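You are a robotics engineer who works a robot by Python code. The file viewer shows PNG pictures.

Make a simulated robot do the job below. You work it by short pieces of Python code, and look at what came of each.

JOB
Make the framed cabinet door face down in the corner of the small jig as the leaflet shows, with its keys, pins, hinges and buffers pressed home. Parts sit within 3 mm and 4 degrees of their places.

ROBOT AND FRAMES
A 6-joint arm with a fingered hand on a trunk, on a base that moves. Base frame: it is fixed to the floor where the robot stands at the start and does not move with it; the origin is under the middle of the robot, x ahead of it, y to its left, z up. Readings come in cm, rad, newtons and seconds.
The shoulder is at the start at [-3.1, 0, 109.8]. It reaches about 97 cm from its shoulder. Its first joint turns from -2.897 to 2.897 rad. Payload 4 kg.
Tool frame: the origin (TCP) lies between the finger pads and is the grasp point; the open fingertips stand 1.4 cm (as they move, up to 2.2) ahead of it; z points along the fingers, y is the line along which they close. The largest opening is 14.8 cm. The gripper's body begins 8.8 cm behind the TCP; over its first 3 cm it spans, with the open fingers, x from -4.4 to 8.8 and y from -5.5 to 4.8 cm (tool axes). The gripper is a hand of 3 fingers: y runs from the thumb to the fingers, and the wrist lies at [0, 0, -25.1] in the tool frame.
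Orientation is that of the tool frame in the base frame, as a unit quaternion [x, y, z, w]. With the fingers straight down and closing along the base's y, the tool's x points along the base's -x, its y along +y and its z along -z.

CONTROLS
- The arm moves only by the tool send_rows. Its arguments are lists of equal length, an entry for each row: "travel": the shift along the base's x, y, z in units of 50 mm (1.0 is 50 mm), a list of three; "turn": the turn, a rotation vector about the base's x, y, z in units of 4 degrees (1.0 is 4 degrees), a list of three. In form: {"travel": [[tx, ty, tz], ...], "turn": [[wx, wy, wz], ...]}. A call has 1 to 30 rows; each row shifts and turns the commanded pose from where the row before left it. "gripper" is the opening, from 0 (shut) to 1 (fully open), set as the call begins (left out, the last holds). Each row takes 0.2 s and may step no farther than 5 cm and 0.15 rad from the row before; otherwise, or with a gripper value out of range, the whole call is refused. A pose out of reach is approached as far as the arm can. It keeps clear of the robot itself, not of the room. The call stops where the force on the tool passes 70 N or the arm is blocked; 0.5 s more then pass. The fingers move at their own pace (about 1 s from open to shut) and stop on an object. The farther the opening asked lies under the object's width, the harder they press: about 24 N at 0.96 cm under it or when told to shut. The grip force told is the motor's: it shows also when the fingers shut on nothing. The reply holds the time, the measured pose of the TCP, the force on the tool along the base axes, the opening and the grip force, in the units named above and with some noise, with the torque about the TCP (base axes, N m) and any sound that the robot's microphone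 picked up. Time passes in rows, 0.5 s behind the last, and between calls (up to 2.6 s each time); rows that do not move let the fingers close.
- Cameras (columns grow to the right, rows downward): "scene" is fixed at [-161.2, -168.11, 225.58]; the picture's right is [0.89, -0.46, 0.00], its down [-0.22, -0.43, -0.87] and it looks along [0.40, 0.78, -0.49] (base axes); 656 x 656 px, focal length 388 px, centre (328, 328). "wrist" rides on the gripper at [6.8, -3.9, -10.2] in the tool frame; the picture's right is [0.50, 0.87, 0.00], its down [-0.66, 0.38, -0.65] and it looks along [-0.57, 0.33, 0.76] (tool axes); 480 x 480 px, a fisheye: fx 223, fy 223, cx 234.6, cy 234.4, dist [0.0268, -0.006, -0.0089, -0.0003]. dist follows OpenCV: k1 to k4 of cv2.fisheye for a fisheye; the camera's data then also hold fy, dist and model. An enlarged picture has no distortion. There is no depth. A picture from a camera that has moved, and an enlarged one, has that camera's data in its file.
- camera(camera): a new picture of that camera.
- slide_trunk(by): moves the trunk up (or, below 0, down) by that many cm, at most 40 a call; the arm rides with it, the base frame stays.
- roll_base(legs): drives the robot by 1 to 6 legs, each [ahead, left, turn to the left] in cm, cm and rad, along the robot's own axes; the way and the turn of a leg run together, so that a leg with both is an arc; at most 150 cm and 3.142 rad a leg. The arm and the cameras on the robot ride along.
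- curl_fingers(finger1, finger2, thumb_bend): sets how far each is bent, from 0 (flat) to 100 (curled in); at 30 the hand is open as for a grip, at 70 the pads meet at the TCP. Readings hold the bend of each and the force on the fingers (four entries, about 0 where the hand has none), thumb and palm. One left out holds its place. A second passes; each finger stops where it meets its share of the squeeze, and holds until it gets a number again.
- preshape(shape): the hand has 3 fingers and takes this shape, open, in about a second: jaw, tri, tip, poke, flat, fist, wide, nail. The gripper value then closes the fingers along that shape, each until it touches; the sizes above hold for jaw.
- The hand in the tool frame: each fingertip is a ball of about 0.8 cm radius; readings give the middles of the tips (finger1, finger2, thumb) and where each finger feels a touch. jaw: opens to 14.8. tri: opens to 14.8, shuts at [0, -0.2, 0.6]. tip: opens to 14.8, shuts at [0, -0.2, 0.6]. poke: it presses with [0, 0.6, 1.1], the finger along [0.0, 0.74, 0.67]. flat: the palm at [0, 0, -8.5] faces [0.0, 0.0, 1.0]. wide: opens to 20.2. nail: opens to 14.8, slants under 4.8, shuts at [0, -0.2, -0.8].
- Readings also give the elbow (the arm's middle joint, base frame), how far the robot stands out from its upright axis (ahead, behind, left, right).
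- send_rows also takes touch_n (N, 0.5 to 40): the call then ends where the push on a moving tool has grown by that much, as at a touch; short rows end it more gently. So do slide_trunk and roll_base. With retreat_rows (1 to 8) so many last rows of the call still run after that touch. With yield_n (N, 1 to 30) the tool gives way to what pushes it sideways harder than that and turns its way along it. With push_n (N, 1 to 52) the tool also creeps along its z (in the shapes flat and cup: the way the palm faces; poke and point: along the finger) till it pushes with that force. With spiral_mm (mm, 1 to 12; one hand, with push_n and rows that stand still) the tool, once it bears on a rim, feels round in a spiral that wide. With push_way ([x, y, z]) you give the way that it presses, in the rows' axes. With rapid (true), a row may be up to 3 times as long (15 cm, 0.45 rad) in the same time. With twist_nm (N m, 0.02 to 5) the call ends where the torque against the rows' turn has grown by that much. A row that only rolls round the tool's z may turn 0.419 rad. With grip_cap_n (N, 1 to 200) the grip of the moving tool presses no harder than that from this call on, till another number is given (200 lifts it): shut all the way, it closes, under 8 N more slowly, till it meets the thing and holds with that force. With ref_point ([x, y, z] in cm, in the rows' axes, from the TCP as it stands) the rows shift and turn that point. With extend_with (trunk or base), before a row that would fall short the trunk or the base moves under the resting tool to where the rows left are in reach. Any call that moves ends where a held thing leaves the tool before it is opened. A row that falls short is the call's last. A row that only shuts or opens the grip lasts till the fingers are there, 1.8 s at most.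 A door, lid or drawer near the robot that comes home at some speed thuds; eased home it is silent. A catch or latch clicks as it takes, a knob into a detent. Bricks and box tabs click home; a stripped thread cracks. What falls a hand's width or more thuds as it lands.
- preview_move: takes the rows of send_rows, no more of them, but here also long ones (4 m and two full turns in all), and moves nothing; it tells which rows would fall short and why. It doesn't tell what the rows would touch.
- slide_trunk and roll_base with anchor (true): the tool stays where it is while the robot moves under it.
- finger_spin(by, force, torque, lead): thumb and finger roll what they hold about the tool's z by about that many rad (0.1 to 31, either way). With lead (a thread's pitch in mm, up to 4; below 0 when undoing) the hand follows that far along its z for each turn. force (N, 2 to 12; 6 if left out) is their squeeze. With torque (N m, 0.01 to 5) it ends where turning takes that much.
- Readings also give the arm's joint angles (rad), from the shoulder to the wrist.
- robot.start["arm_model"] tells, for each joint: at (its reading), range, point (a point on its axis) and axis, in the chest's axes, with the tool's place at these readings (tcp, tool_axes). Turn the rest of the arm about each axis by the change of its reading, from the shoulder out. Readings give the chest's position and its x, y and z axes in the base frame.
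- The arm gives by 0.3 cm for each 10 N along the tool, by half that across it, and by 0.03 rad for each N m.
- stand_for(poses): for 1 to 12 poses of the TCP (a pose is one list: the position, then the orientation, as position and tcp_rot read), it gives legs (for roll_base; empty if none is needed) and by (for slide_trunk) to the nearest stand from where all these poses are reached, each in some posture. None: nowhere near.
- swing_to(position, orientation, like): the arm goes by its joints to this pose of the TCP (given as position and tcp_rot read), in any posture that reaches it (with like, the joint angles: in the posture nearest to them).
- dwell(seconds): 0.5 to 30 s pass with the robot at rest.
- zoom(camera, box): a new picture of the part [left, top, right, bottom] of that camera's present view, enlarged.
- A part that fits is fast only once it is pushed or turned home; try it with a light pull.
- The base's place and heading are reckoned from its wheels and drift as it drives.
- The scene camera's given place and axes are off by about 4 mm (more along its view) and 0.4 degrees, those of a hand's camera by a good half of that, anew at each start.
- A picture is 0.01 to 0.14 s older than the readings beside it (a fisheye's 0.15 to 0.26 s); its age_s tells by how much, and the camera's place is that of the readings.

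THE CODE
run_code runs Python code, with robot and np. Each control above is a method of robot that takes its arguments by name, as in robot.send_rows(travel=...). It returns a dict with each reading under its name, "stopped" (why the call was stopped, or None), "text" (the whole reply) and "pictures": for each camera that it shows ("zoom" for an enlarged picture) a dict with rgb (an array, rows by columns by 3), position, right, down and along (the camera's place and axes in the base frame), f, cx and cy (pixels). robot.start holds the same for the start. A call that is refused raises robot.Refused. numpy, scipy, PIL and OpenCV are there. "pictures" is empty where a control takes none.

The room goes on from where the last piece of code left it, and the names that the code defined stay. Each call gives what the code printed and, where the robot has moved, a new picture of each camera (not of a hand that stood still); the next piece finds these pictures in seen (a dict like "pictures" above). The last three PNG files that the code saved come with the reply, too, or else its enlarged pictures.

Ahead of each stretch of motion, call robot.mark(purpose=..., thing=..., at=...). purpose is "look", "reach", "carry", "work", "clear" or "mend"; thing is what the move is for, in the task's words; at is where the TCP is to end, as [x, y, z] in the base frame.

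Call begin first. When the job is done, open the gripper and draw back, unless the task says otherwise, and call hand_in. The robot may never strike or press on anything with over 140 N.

Request:
begin()

```text
The code runs in /workdir/runs/start0.
time_s: 0.0
position: [27.29, -21.22, 112.75]
tcp_rot: [0.0, 1.0, 0.0, 0.0]
force: [-0.3, 1.0, -0.4]
ft_torque: [0.02, 0.0, 0.02]
grip_width: 14.76
gripper_force: 0.1
shape: jaw
bend: [30.0, 30.0, 30.0]
finger forces: [0.0, 0.0, 0.0, 0.0, 0.0, 0.0]
fingertips: [[7.11, 4.04, 0.62], [-7.05, 4.14, 0.56], [0.01, -8.19, 0.6]]
joint angles: [0.691, -0.129, 0.0, 1.962, 0.106, 1.19, -2.295]
elbow: [1.94, 0.7, 147.08]
trunk travel left (down, up): [-25.0, 6.7]
robot x, y, heading: [0.16, 0.06, -0.003]
stands out: [35.5, 29.3, 35.6, 30.3]
chest position: [-5.97, -0.07, 110.31]
chest axes: [[0.988, 0.0, -0.1542], [0.0, 1.0, 0.0], [0.1542, 0.0, 0.988]]
at 0 s; pictures: scene, wrist
```

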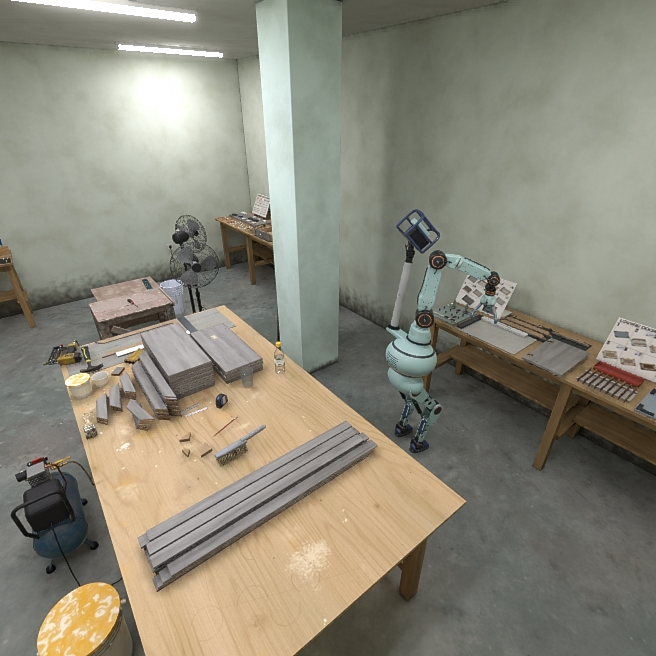

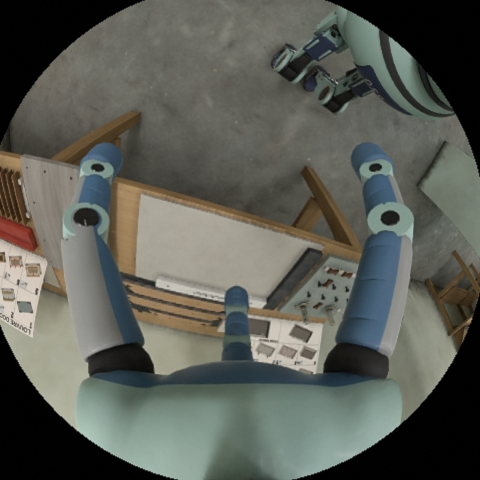

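```python
print(robot.start.keys())
print(robot.start['arm_model'])
from PIL import Image
def save(p,name):
    Image.fromarray(p['rgb']).save(name)
r=robot.zoom(camera='scene',box=[420,260,600,400]); save(r['pictures']['zoom'],'z1.png')
print({k:v for k,v in r['pictures']['zoom'].items() if k!='rgb'}, r['pictures']['zoom']['rgb'].shape)
r=robot.zoom(camera='scene',box=[445,265,525,325]); save(r['pictures']['zoom'],'z2.png')
r=robot.zoom(camera='wrist',box=[100,180,360,400]); save(r['pictures']['zoom'],'z3.png')
print({k:v for k,v in r['pictures']['zoom'].items() if k!='rgb'}, r['pictures']['zoom']['rgb'].shape)
print({k:v for k,v in robot.start['pictures']['wrist'].items() if k!='rgb'})
```

```text
dict_keys(['stopped', 'text', 'time_s', 'position', 'tcp_rot', 'force', 'ft_torque', 'grip_width', 'gripper_force', 'shape', 'bend', 'finger forces', 'fingertips', 'joint angles', 'elbow', 'trunk travel left (down, up)', 'robot x, y, heading', 'stands out', 'chest position', 'chest axes', 'pictures', 'arm_model'])
{'at': [0.69098, -0.12933, 0.0, 1.96262, 0.10629, 1.19031, -2.29546], 'range': [[-2.86234, 2.86234], [-1.46608, 2.05949], [0.0, 0.0], [0.03491, 2.56563], [-2.86234, 2.86234], [-2.00713, 2.00713], [-3.00197, 3.00197]], 'point': [[3.0, 0.0, -16.75], [3.0, 0.0, 0.0], [1.88, 0.92, 11.14], [2.18, 0.67, 37.62], [11.18, -6.76, 38.42], [28.67, -21.22, 32.32], [29.75, -21.22, 25.41]], 'axis': [[0.0, 0.0, -1.0], [0.6372, 0.7707, 0.0], [0.0, 0.0, 0.0], [0.6372, 0.7707, 0.0], [0.7443, -0.6154, -0.2595], [0.6549, 0.7488, 0.1024], [0.1546, -0.0001, -0.988]], 'slides': [False, False, False, False, False, False, False], 'tcp': [32.54, -21.22, 7.56], 'tool_axes': [[-0.988, 0.0, -0.1546], [0.0, 1.0, -0.0001], [0.1546, -0.0001, -0.988]]}
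{'position': array([-161.2 , -168.11,  225.58]), 'right': array([ 0.8882, -0.4594,  0.    ]), 'down': array([-0.224 , -0.4331, -0.873 ]), 'along': array([ 0.4011,  0.7754, -0.4877]), 'f': 1415.5, 'cx': -335.3, 'cy': 320.7, 'age_s': 0.086} (656, 656, 3)
{'position': array([ 20.41, -25.15, 122.96]), 'right': array([-0.5001,  0.8659, -0.001 ]), 'down': array([0.6553, 0.3792, 0.6533]), 'along': array([ 0.5662,  0.3262, -0.757 ]), 'f': 288.2, 'cx': 251.4, 'cy': 125.7, 'age_s': 0.224} (480, 480, 3)
{'position': array([ 20.41, -25.15, 122.96]), 'right': array([-0.5001,  0.8659, -0.001 ]), 'down': array([0.6553, 0.3792, 0.6533]), 'along': array([ 0.5662,  0.3262, -0.757 ]), 'f': 223.0, 'cx': 234.6, 'cy': 234.4, 'fy': 223.0, 'dist': array([ 0.0268, -0.006 , -0.0089, -0.0003]), 'model': 'fisheye', 'age_s': 0.224}
at 0 s; pictures: z1.png, z2.png, z3.png
```

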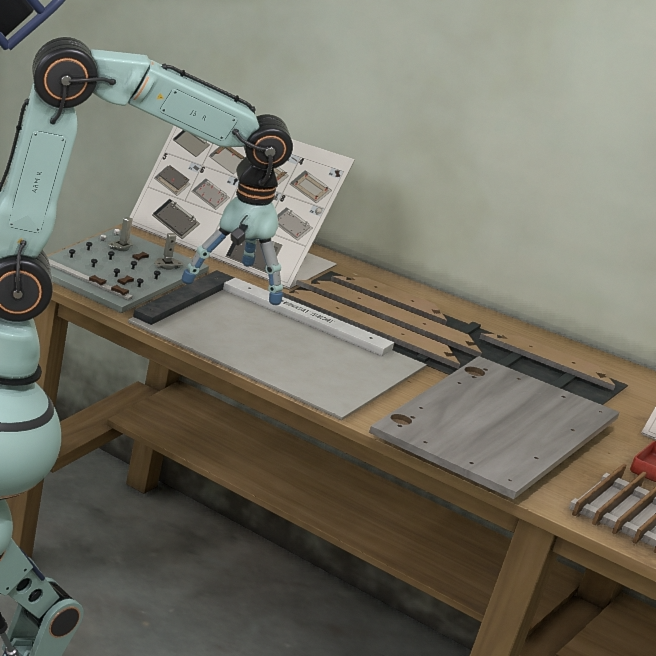

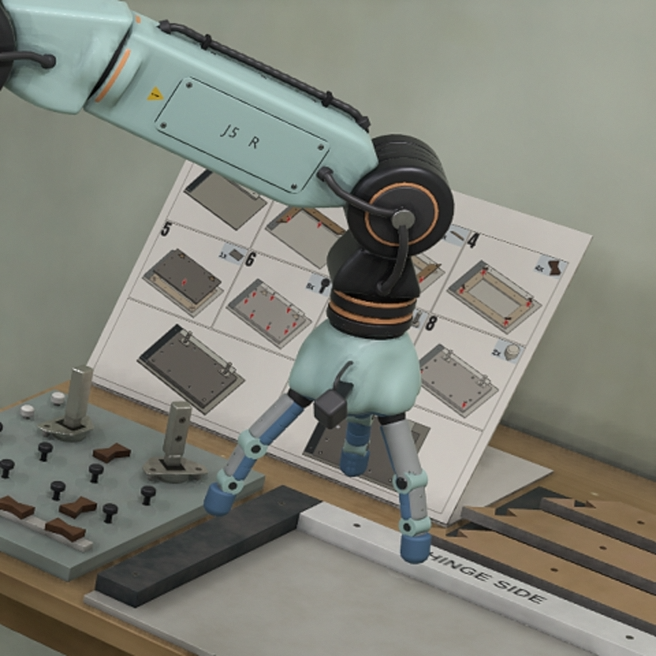

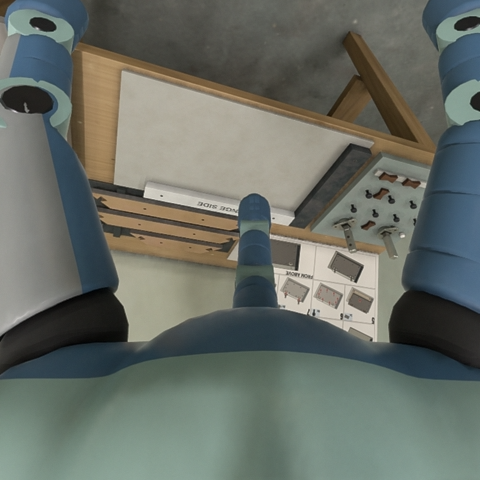

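```python
r=robot.zoom(camera='wrist',box=[240,305,330,385]); 
Image.fromarray(r['pictures']['zoom']['rgb'][::-1,::-1]).resize((960,960),Image.LANCZOS).save('z1.png')
r=robot.zoom(camera='scene',box=[430,295,480,340]); save(r['pictures']['zoom'],'z2.png')
r=robot.zoom(camera='scene',box=[495,310,595,385]); save(r['pictures']['zoom'],'z3.png')
```

```text
at 0 s; pictures: z1.png, z2.png, z3.png
```

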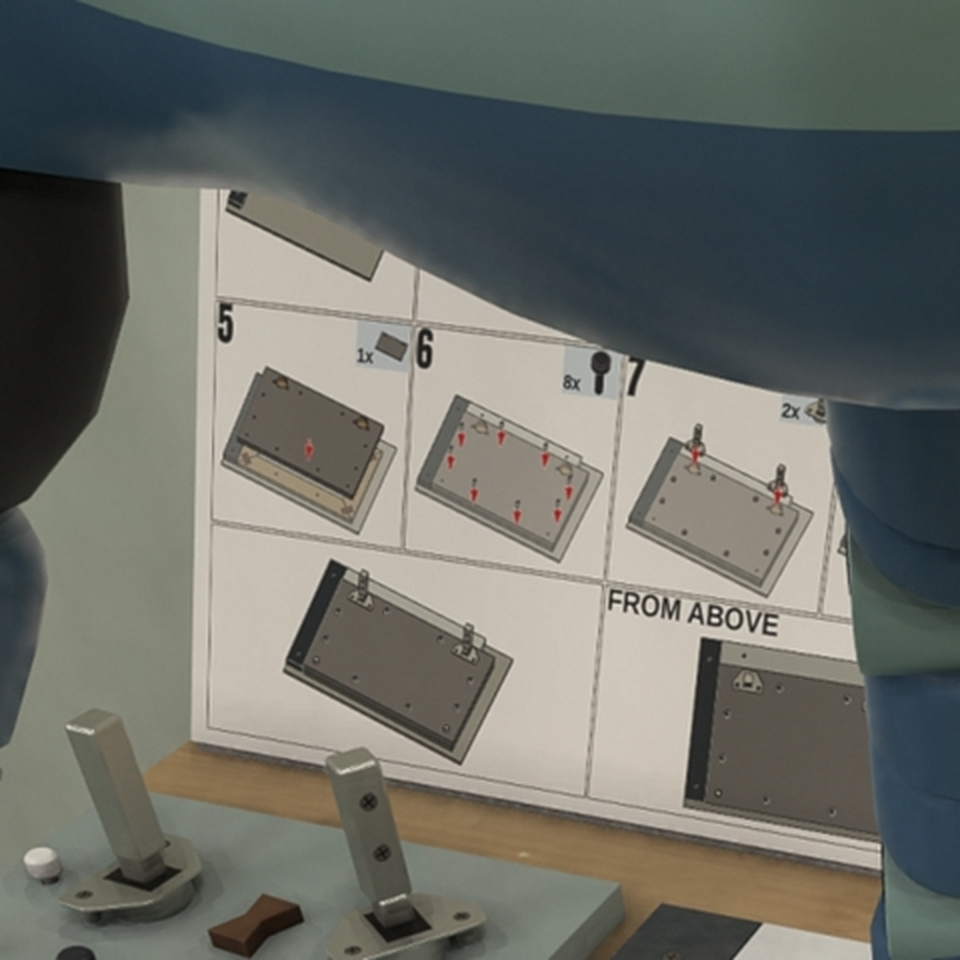

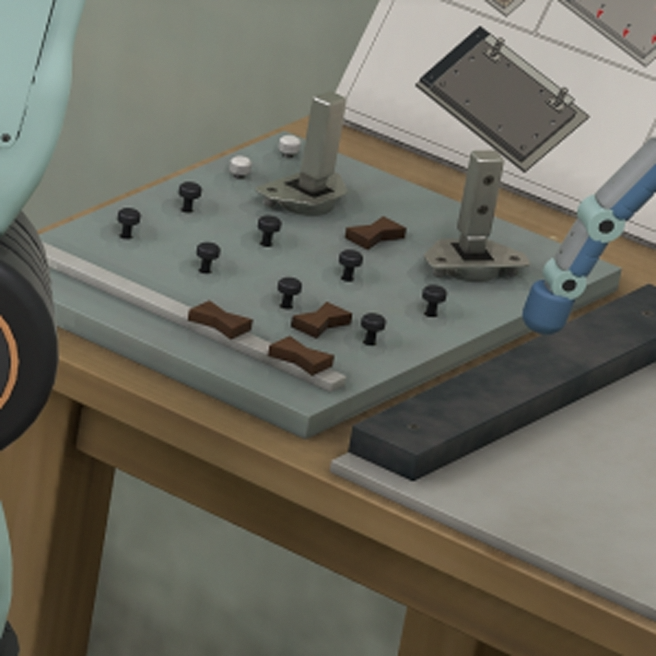

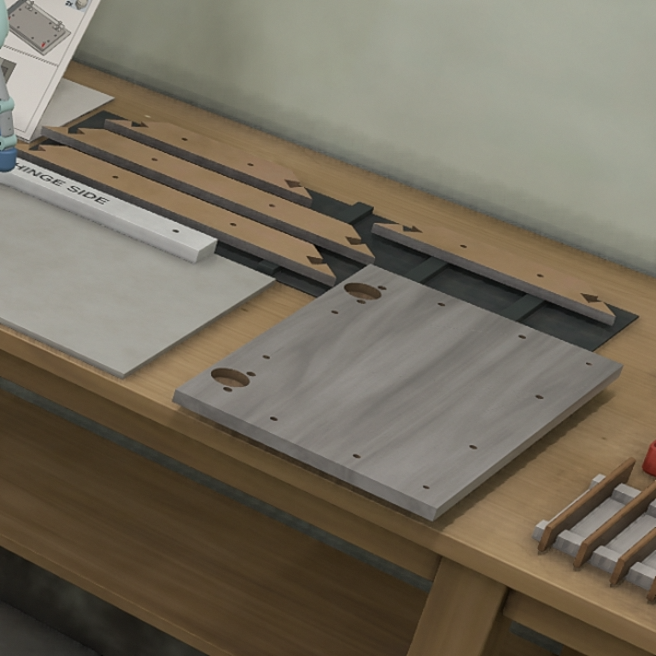

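```python
r=robot.zoom(camera='scene',box=[460,278,492,310]); save(r['pictures']['zoom'],'z1.png')
r=robot.zoom(camera='scene',box=[488,285,520,317]); save(r['pictures']['zoom'],'z2.png')
r=robot.zoom(camera='wrist',box=[200,300,290,390]); 
Image.fromarray(r['pictures']['zoom']['rgb'][::-1,::-1]).resize((960,960),Image.LANCZOS).save('z3.png')
```

```text
at 0 s; pictures: z1.png, z2.png, z3.png
```

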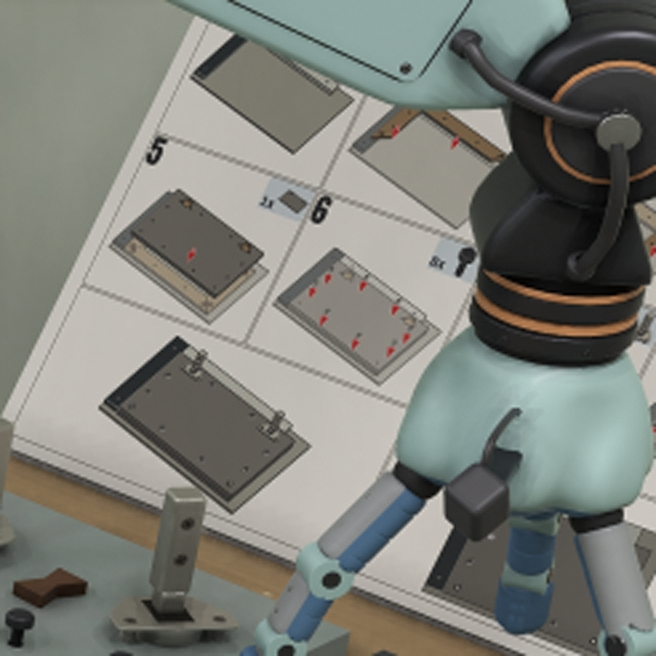

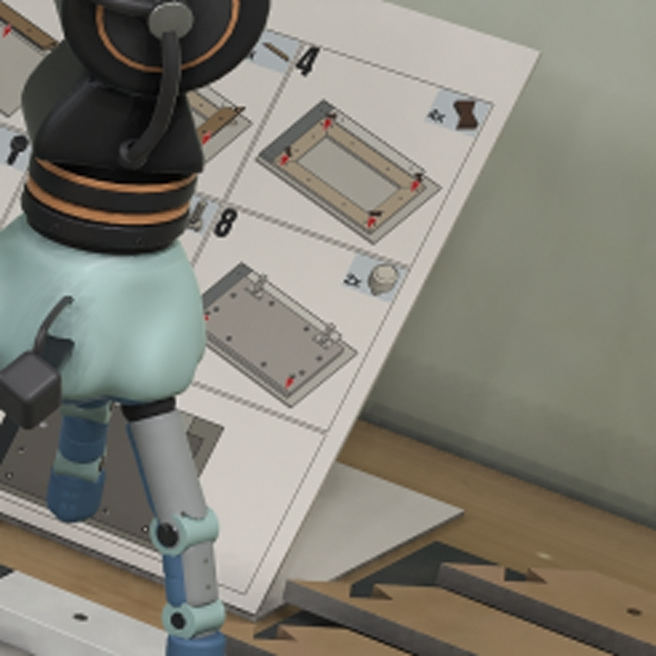

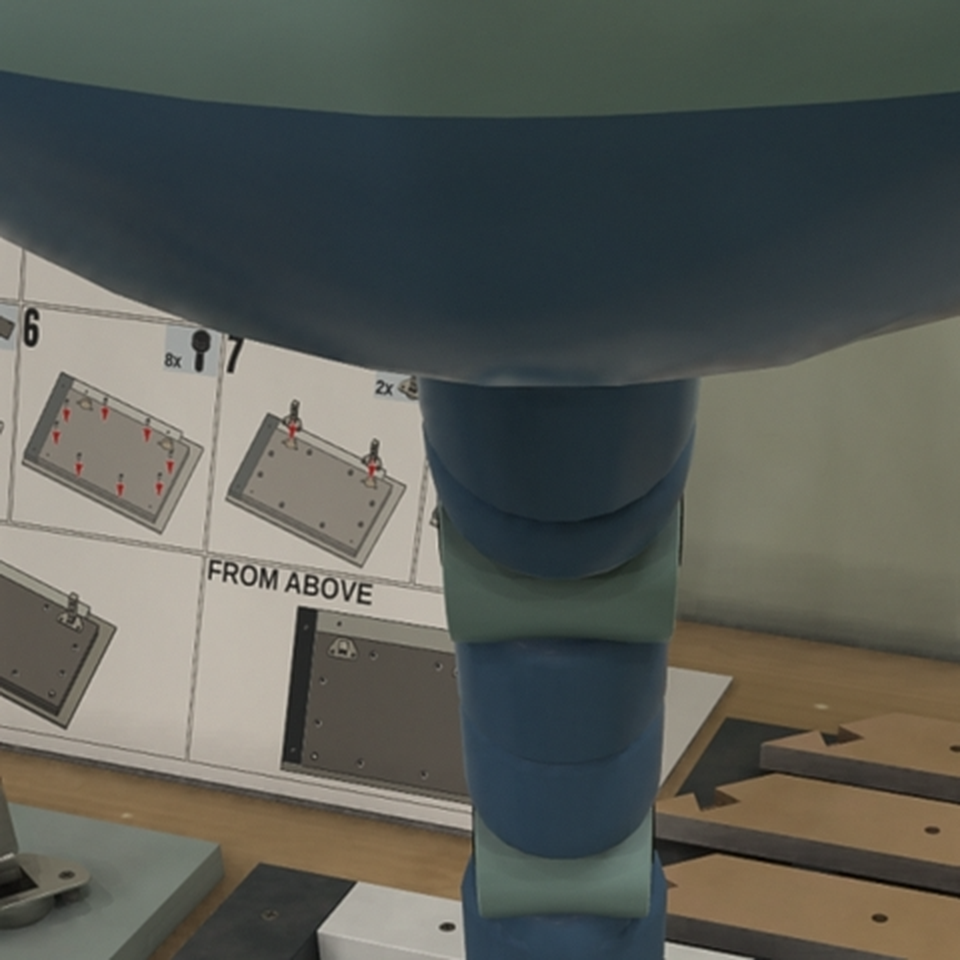

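```python
import cv2
from scipy.spatial.transform import Rotation as Rot
np.set_printoptions(precision=3,suppress=True,linewidth=150)
def camR(p):
    R=np.array([p['right'],p['down'],p['along']],float).T
    u,s,vt=np.linalg.svd(R); return u@vt
def ray(p,u,v):
    if p.get('model')=='fisheye':
        x=(u-p['cx'])/p['f']; y=(v-p['cy'])/p['fy']; rd=np.hypot(x,y); th=rd; k=p['dist']
        for i in range(20):
            th=rd/(1+k[0]*th**2+k[1]*th**4+k[2]*th**6+k[3]*th**8)
        d=np.array([x/max(rd,1e-9)*np.sin(th),y/max(rd,1e-9)*np.sin(th),np.cos(th)])
    else:
        d=np.array([(u-p['cx'])/p['f'],(v-p['cy'])/p['f'],1.0])
    d=camR(p)@d
    return np.array(p['position'],float),d/np.linalg.norm(d)
def proj(p,X):
    X=np.asarray(X,float); c=(X-p['position'])@camR(p)
    if p.get('model')=='fisheye':
        r=np.hypot(c[...,0],c[...,1]); th=np.arctan2(r,c[...,2]); k=p['dist']
        rd=th*(1+k[0]*th**2+k[1]*th**4+k[2]*th**6+k[3]*th**8)
        s=rd/np.maximum(r,1e-9)
        return np.stack([p['cx']+p['f']*c[...,0]*s,p['cy']+p['fy']*c[...,1]*s],-1)
    return np.stack([p['cx']+p['f']*c[...,0]/c[...,2],p['cy']+p['f']*c[...,1]/c[...,2]],-1)
def onz(p,u,v,z):
    o,d=ray(p,u,v); return o+d*(z-o[2])/d[2]
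def tri(obs):
    A=np.zeros((3,3));b=np.zeros(3);rs=[]
    for p,u,v in obs:
        o,d=ray(p,u,v);M=np.eye(3)-np.outer(d,d);A+=M;b+=M@o;rs.append((o,M))
    X=np.linalg.solve(A,b); return X,[round(float(np.linalg.norm(M@(X-o))),3) for o,M in rs]
def ortho(p,z,x0,x1,y0,y1,ppc=20,grid=5):
    # picture: up=+x, left=+y
    xs=x1-(np.arange(int((x1-x0)*ppc))+.5)/ppc; ys=y1-(np.arange(int((y1-y0)*ppc))+.5)/ppc
    X,Y=np.meshgrid(xs,ys,indexing='ij'); uv=proj(p,np.stack([X,Y,np.full_like(X,z)],-1)).astype(np.float32)
    im=cv2.remap(p['rgb'],uv[...,0],uv[...,1],cv2.INTER_CUBIC)
    im=np.ascontiguousarray(im)
    if grid:
        for x in np.arange(np.ceil(x0/grid)*grid,x1,grid):
            r=int((x1-x)*ppc); cv2.line(im,(0,r),(8,r),(255,255,0),1); cv2.putText(im,'%g'%x,(9,r+4),0,0.4,(255,255,0),1)
        for y in np.arange(np.ceil(y0/grid)*grid,y1,grid):
            c=int((y1-y)*ppc); cv2.line(im,(c,0),(c,8),(255,255,0),1); cv2.putText(im,'%g'%y,(c-10,20),0,0.4,(255,255,0),1)
    return im
def Z(cam,box): return robot.zoom(camera=cam,box=[float(b) for b in box])['pictures']['zoom']
s1=Z('scene',[430,280,540,390]); w1=Z('wrist',[110,180,370,380]); s2=Z('scene',[500,290,610,400])
Image.fromarray(s1['rgb']).resize((1312,1312),Image.LANCZOS).save('z1.png'); Image.fromarray(w1['rgb']).resize((1440,1440),Image.LANCZOS).save('z2.png')
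```

```text
at 0 s; pictures: z1.png, z2.png
```

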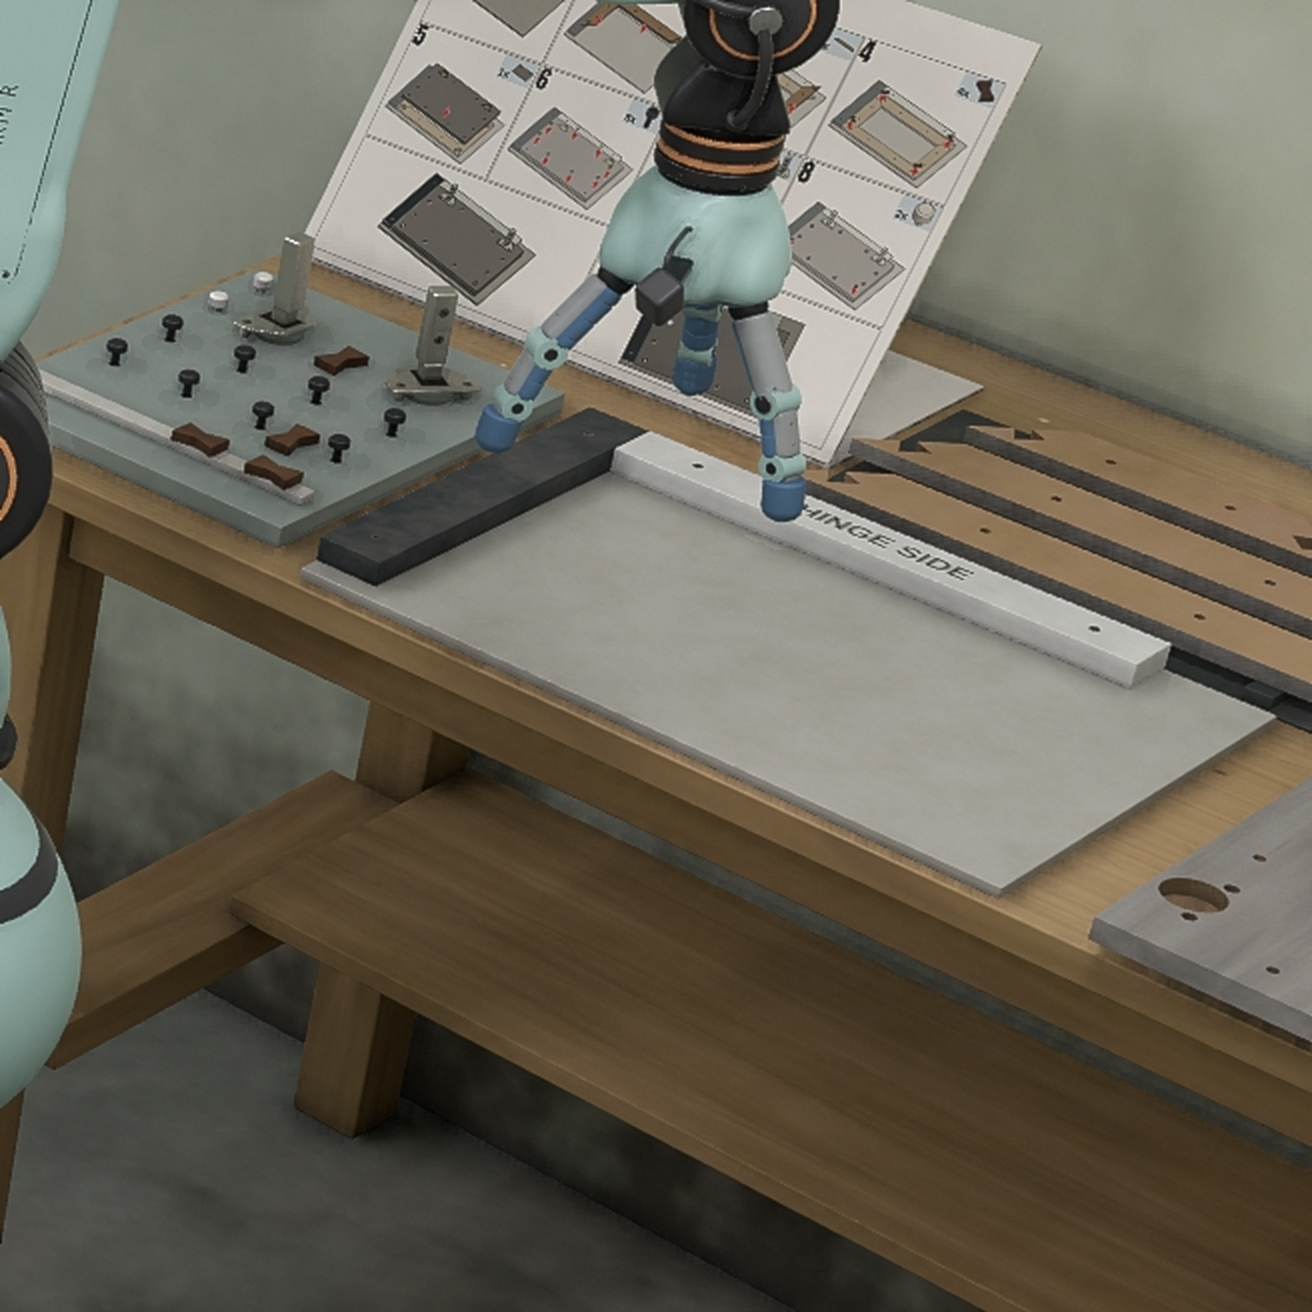

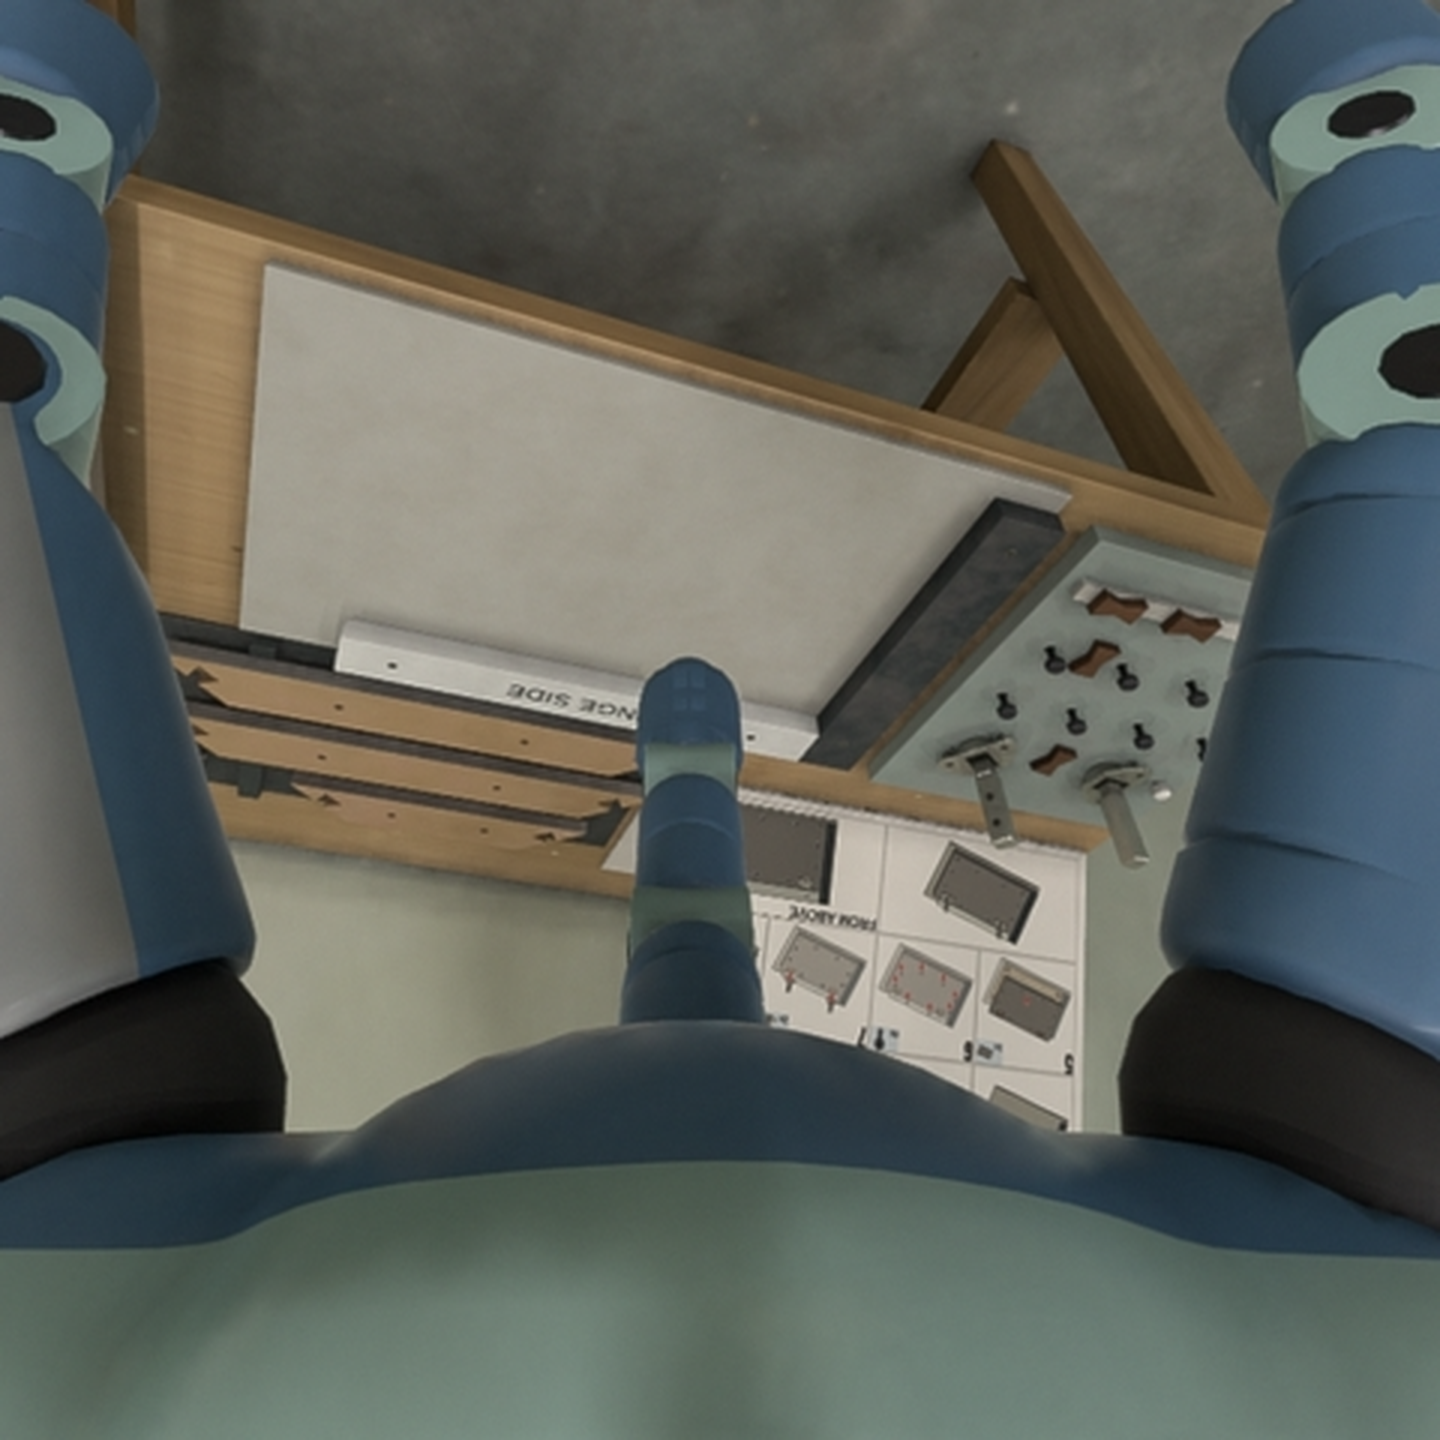

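```python
def S(u,v): return (s1,(u+.5)/2-.5,(v+.5)/2-.5)
def W(u,v): return (w1,(u+.5)/3-.5,(v+.5)/3-.5)
pts={'plate near right':(S(1001,888),W(267,265)),'plate far right':(S(1276,714),W(240,627)),'plate near left':(S(302,569),W(1072,496)),
'fence hole R':(S(1094,629),W(392,665)),'fence hole L':(S(697,466),W(751,737)),'black screw':(S(376,538),W(1013,551)),
'strip1 holeL':(S(986,531),W(524,742)),'strip1 holeR':(S(1200,617),W(339,707)),'strip2 L':(S(1056,499),W(497,788)),'strip2 R':(S(1270,582),W(322,757)),
'strip3 L':(S(1111,462),W(484,831)),'strip3 R':(S(1230,508),W(391,815)),'tray corner':(S(281,528),W(1100,540)),'pin':(S(394,415),W(1006,709))}
for k,v in pts.items(): print(k,*tri(v))
```

```text
plate near right [ 50.165 -31.147  83.201] [0.183, 0.183]
plate far right [ 79.53  -25.892  83.564] [0.065, 0.065]
plate near left [42.707 15.832 82.095] [0.21, 0.21]
fence hole R [ 75.375 -15.98   85.554] [0.057, 0.057]
fence hole L [69.363  9.245 86.364] [0.268, 0.268]
black screw [46.875 14.131 84.136] [0.2, 0.2]
strip1 holeL [79.691 -4.392 85.6  ] [0.032, 0.032]
strip1 holeR [ 82.933 -17.549  85.14 ] [0.016, 0.016]
strip2 L [87.121 -3.491 85.564] [0.03, 0.03]
strip2 R [ 90.299 -16.714  85.204] [0.088, 0.088]
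strip3 L [94.58  -1.593 85.473] [0.087, 0.087]
strip3 R [96.202 -9.232 85.33 ] [0.107, 0.107]
tray corner [44.269 19.555 82.831] [0.232, 0.232]
pin [60.594 26.567 83.79 ] [0.347, 0.347]
at 0 s; pictures: none, as the robot has not moved
```

```python
s3=Z('scene',[425,270,615,400])
im=ortho(s3,85,30,115,-85,55,ppc=10,grid=10); Image.fromarray(im).save('z1.png')
im=ortho(w1,85,30,115,-45,55,ppc=12,grid=10); Image.fromarray(im).save('z2.png')
Image.fromarray(s2['rgb']).resize((1312,1312),Image.LANCZOS).save('z3.png')
```

```text
at 0 s; pictures: z1.png, z2.png, z3.png
```

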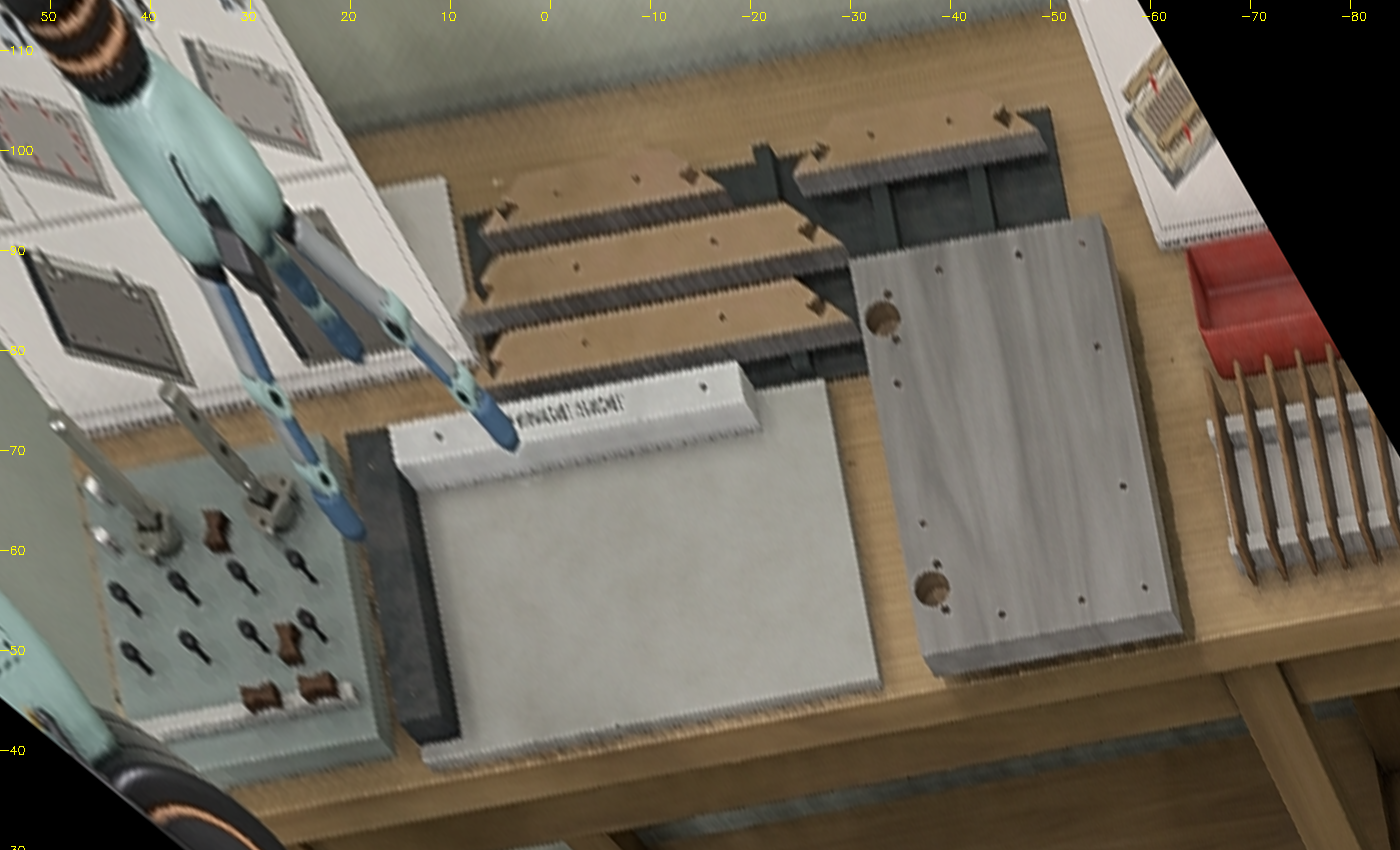

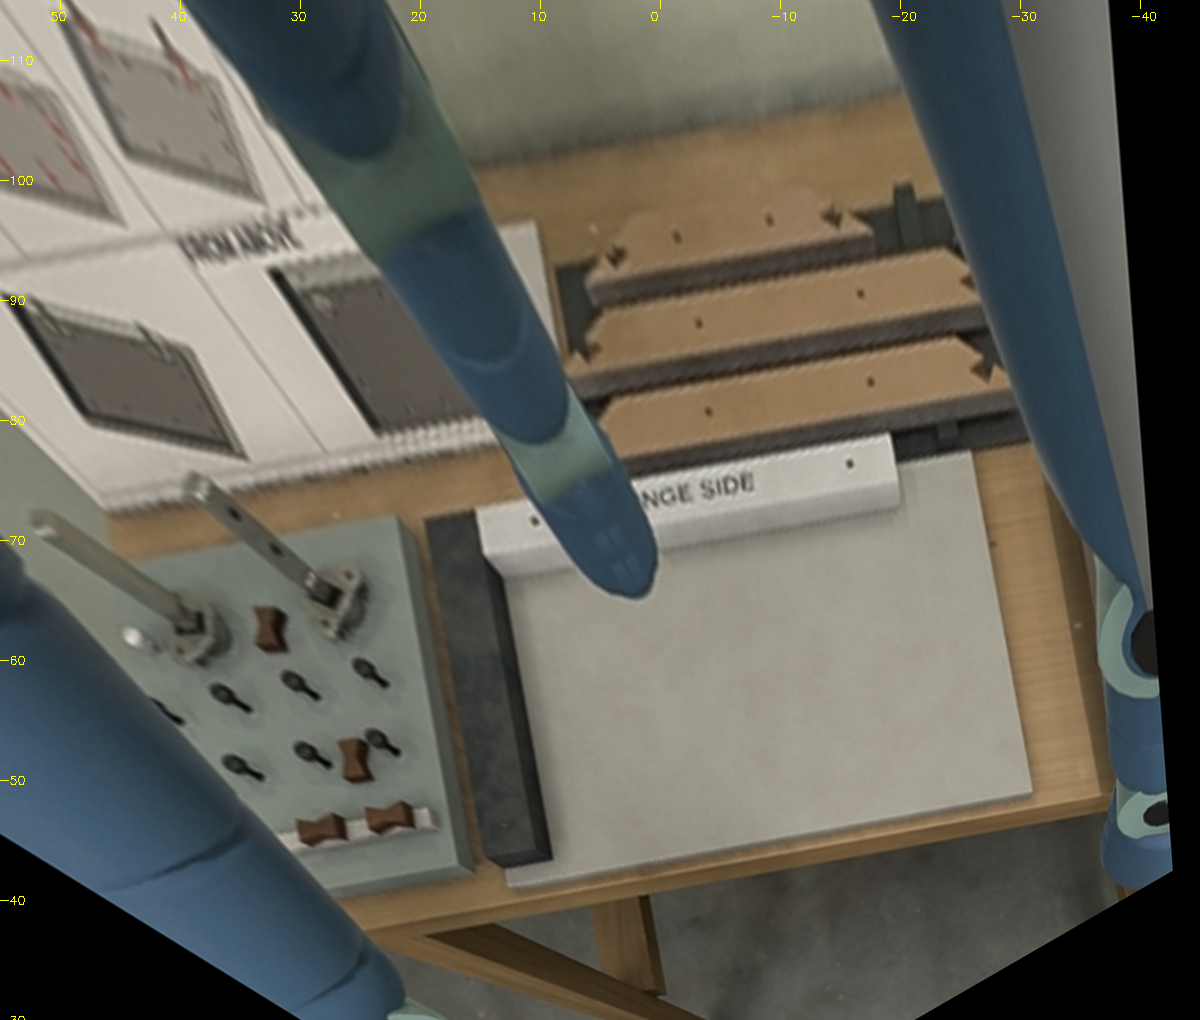

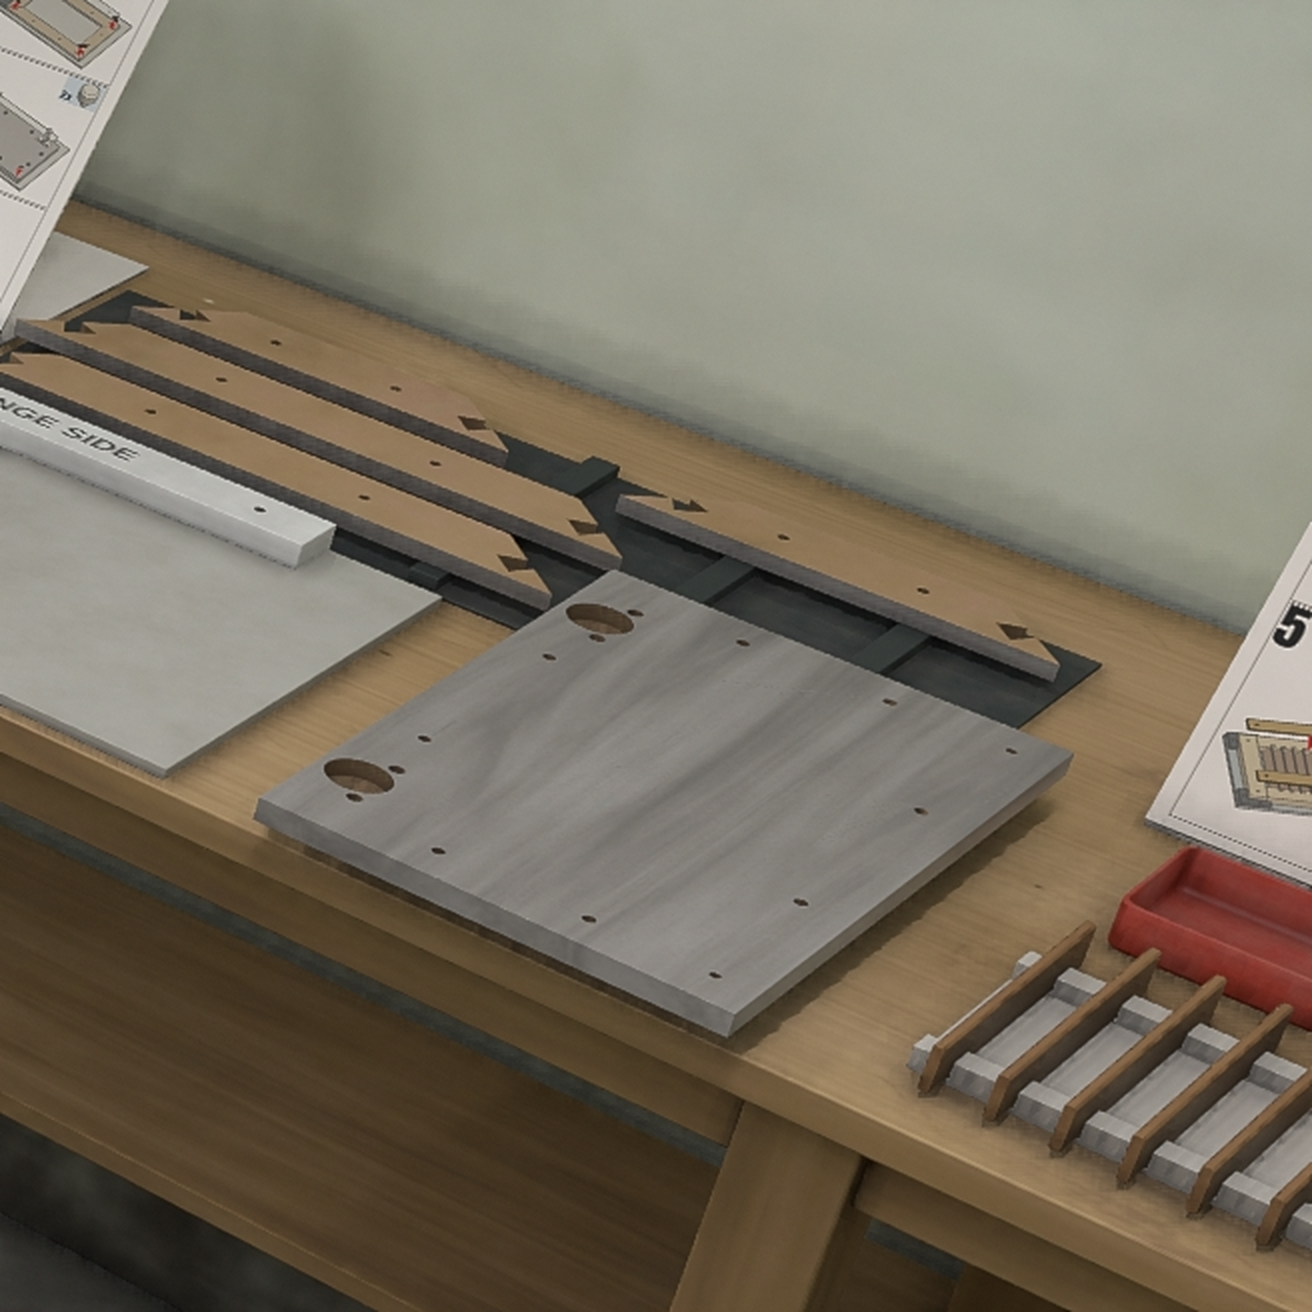

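```python
TH=np.radians(10.0)
def B(u,v,z=None,th=None):
    th=TH if th is None else th
    p=[u*np.cos(th)-v*np.sin(th),u*np.sin(th)+v*np.cos(th)]
    return np.array(p+([z] if z is not None else []))
def Rdown(psi):
    # tool y heading psi (deg, base frame), z down
    a=np.radians(psi); y=np.array([np.cos(a),np.sin(a),0]); z=np.array([0,0,-1.]); return Rot.from_matrix(np.array([np.cross(y,z),y,z]).T)
def pose(u,v,z,psi): return [float(a) for a in list(B(u,v,z))+list(Rdown(psi+10).as_quat())]
P={'s1':pose(79,-25,86,0),'s2':pose(86.5,-25,86,0),'s3':pose(94,-22,86,0),'s4':pose(95,-53,86,0),'s3h':pose(94,-22,96,0),'s4h':pose(95,-53,96,0),
 'front':pose(47,-17,85,0),'left':pose(58,-3,85,-90),'right':pose(58,-34,85,90),'tray1':pose(50,15,86,0),'tray2':pose(68,35,86,0)}
for ks in (['s1','s2','s3','s3h','front','left','right'],['s1','s2','s3','s4','s4h','front','left','right'],['s4'],['tray1','tray2','front','left','right'],list(P)):
    r=robot.stand_for(poses=[P[k] for k in ks]); print(ks, r['text'] if r else r)
r=robot.zoom(camera='scene',box=[350,290,520,460]); save(r['pictures']['zoom'],'z1.png')
```

```text
['s1', 's2', 's3', 's3h', 'front', 'left', 'right'] legs: [[45.0, -30.0, 0.0], [0.0, 0.0, 0.262]]
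by: -20.0
['s1', 's2', 's3', 's4', 's4h', 'front', 'left', 'right'] legs: [[45.0, -37.5, 0.0], [0.0, 0.0, 0.262]]
by: -10.0
['s4'] legs: [[52.5, -22.5, 0.0], [0.0, 0.0, 0.262]]
by: -20.0
['tray1', 'tray2', 'front', 'left', 'right'] legs: [[22.5, 7.5, 0.0]]
by: 0.0
['s1', 's2', 's3', 's4', 's3h', 's4h', 'front', 'left', 'right', 'tray1', 'tray2'] legs: None
by: None
at 0 s; pictures: scene, wrist, z1.png
```

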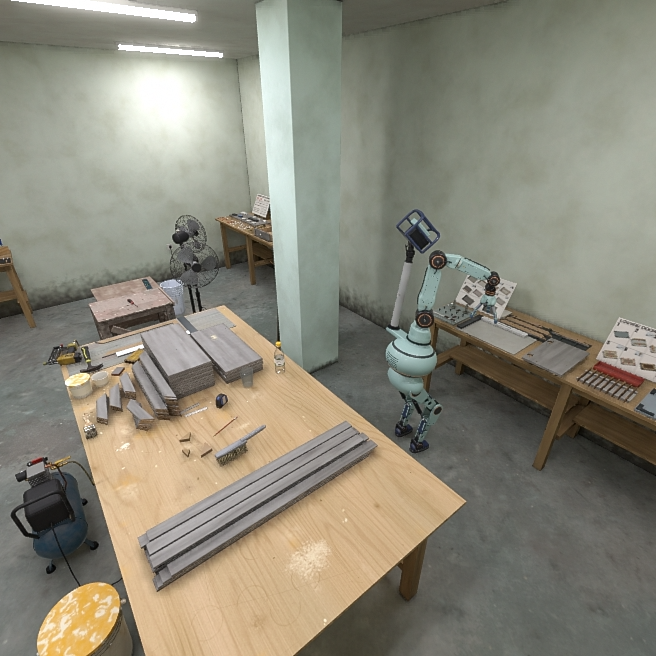

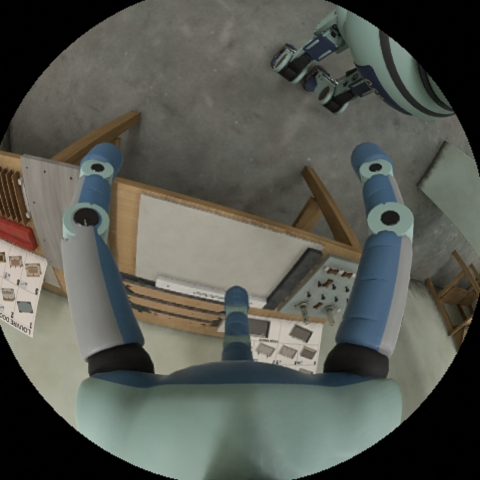

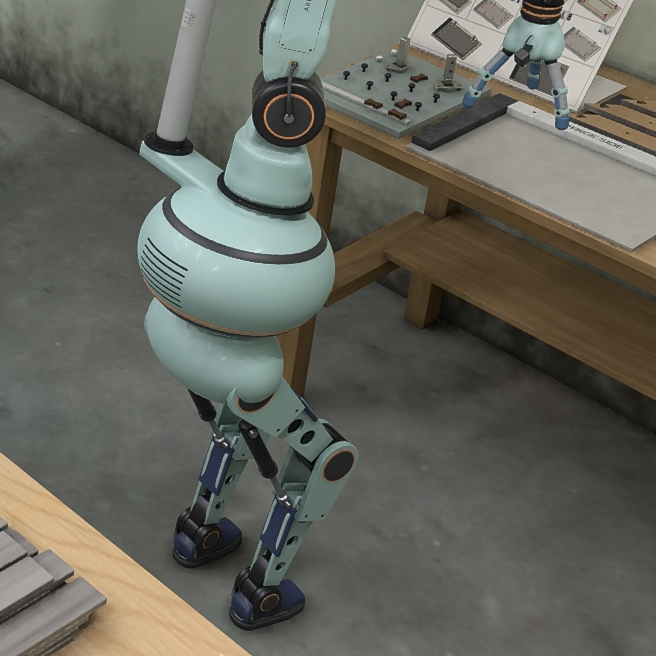

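```python
zb=r['pictures']['zoom']
def ony(p,u,v,y):
    o,d=ray(p,u,v); return o+d*(y-o[1])/d[1]
print('torso c',ony(zb,236,255,0),'right edge',ony(zb,335,258,0),'left',ony(zb,138,250,0))
print('shoulder',ony(zb,289,118,-5))
for y in (-10,-14,-18): print('knee',ony(zb,358,462,y), 'toe',onz(zb,304,600,2))
print('shelf corner',ony(zb,385,250,18), 'leg foot', onz(zb,424,328,0), onz(zb,295,400,0))
# overlay of a sphere guess
im=zb['rgb'].copy()
c=ony(zb,236,255,0)
for rad,col in((17,(255,0,0)),):
    a=np.linspace(0,2*np.pi,100); X=c+np.stack([rad*np.cos(a),rad*np.sin(a),0*a],-1)
    for u,v in proj(zb,X): cv2.circle(im,(int(u),int(v)),1,col,-1)
Image.fromarray(im).save('z1.png')
w0=robot.start['pictures']['wrist']; im=w0['rgb'].copy()
for u,v in proj(w0,X): cv2.circle(im,(int(u),int(v)),1,(255,0,0),-1)
Image.fromarray(im).resize((960,960)).save('z2.png')
```

```text
torso c [-11.49    0.     82.186] right edge [12.041  0.    74.425] left [-32.681   0.     89.575]
shoulder [ -8.363  -5.    110.759]
knee [ 16.482 -10.     32.058] toe [  6.477 -11.913   2.   ]
knee [ 11.987 -14.     36.953] toe [  6.477 -11.913   2.   ]
knee [  7.492 -18.     41.849] toe [  6.477 -11.913   2.   ]
shelf corner [44.278 18.    56.062] leg foot [95.648 47.469  0.   ] [47.723 39.889  0.   ]
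at 0 s; pictures: z1.png, z2.png
```

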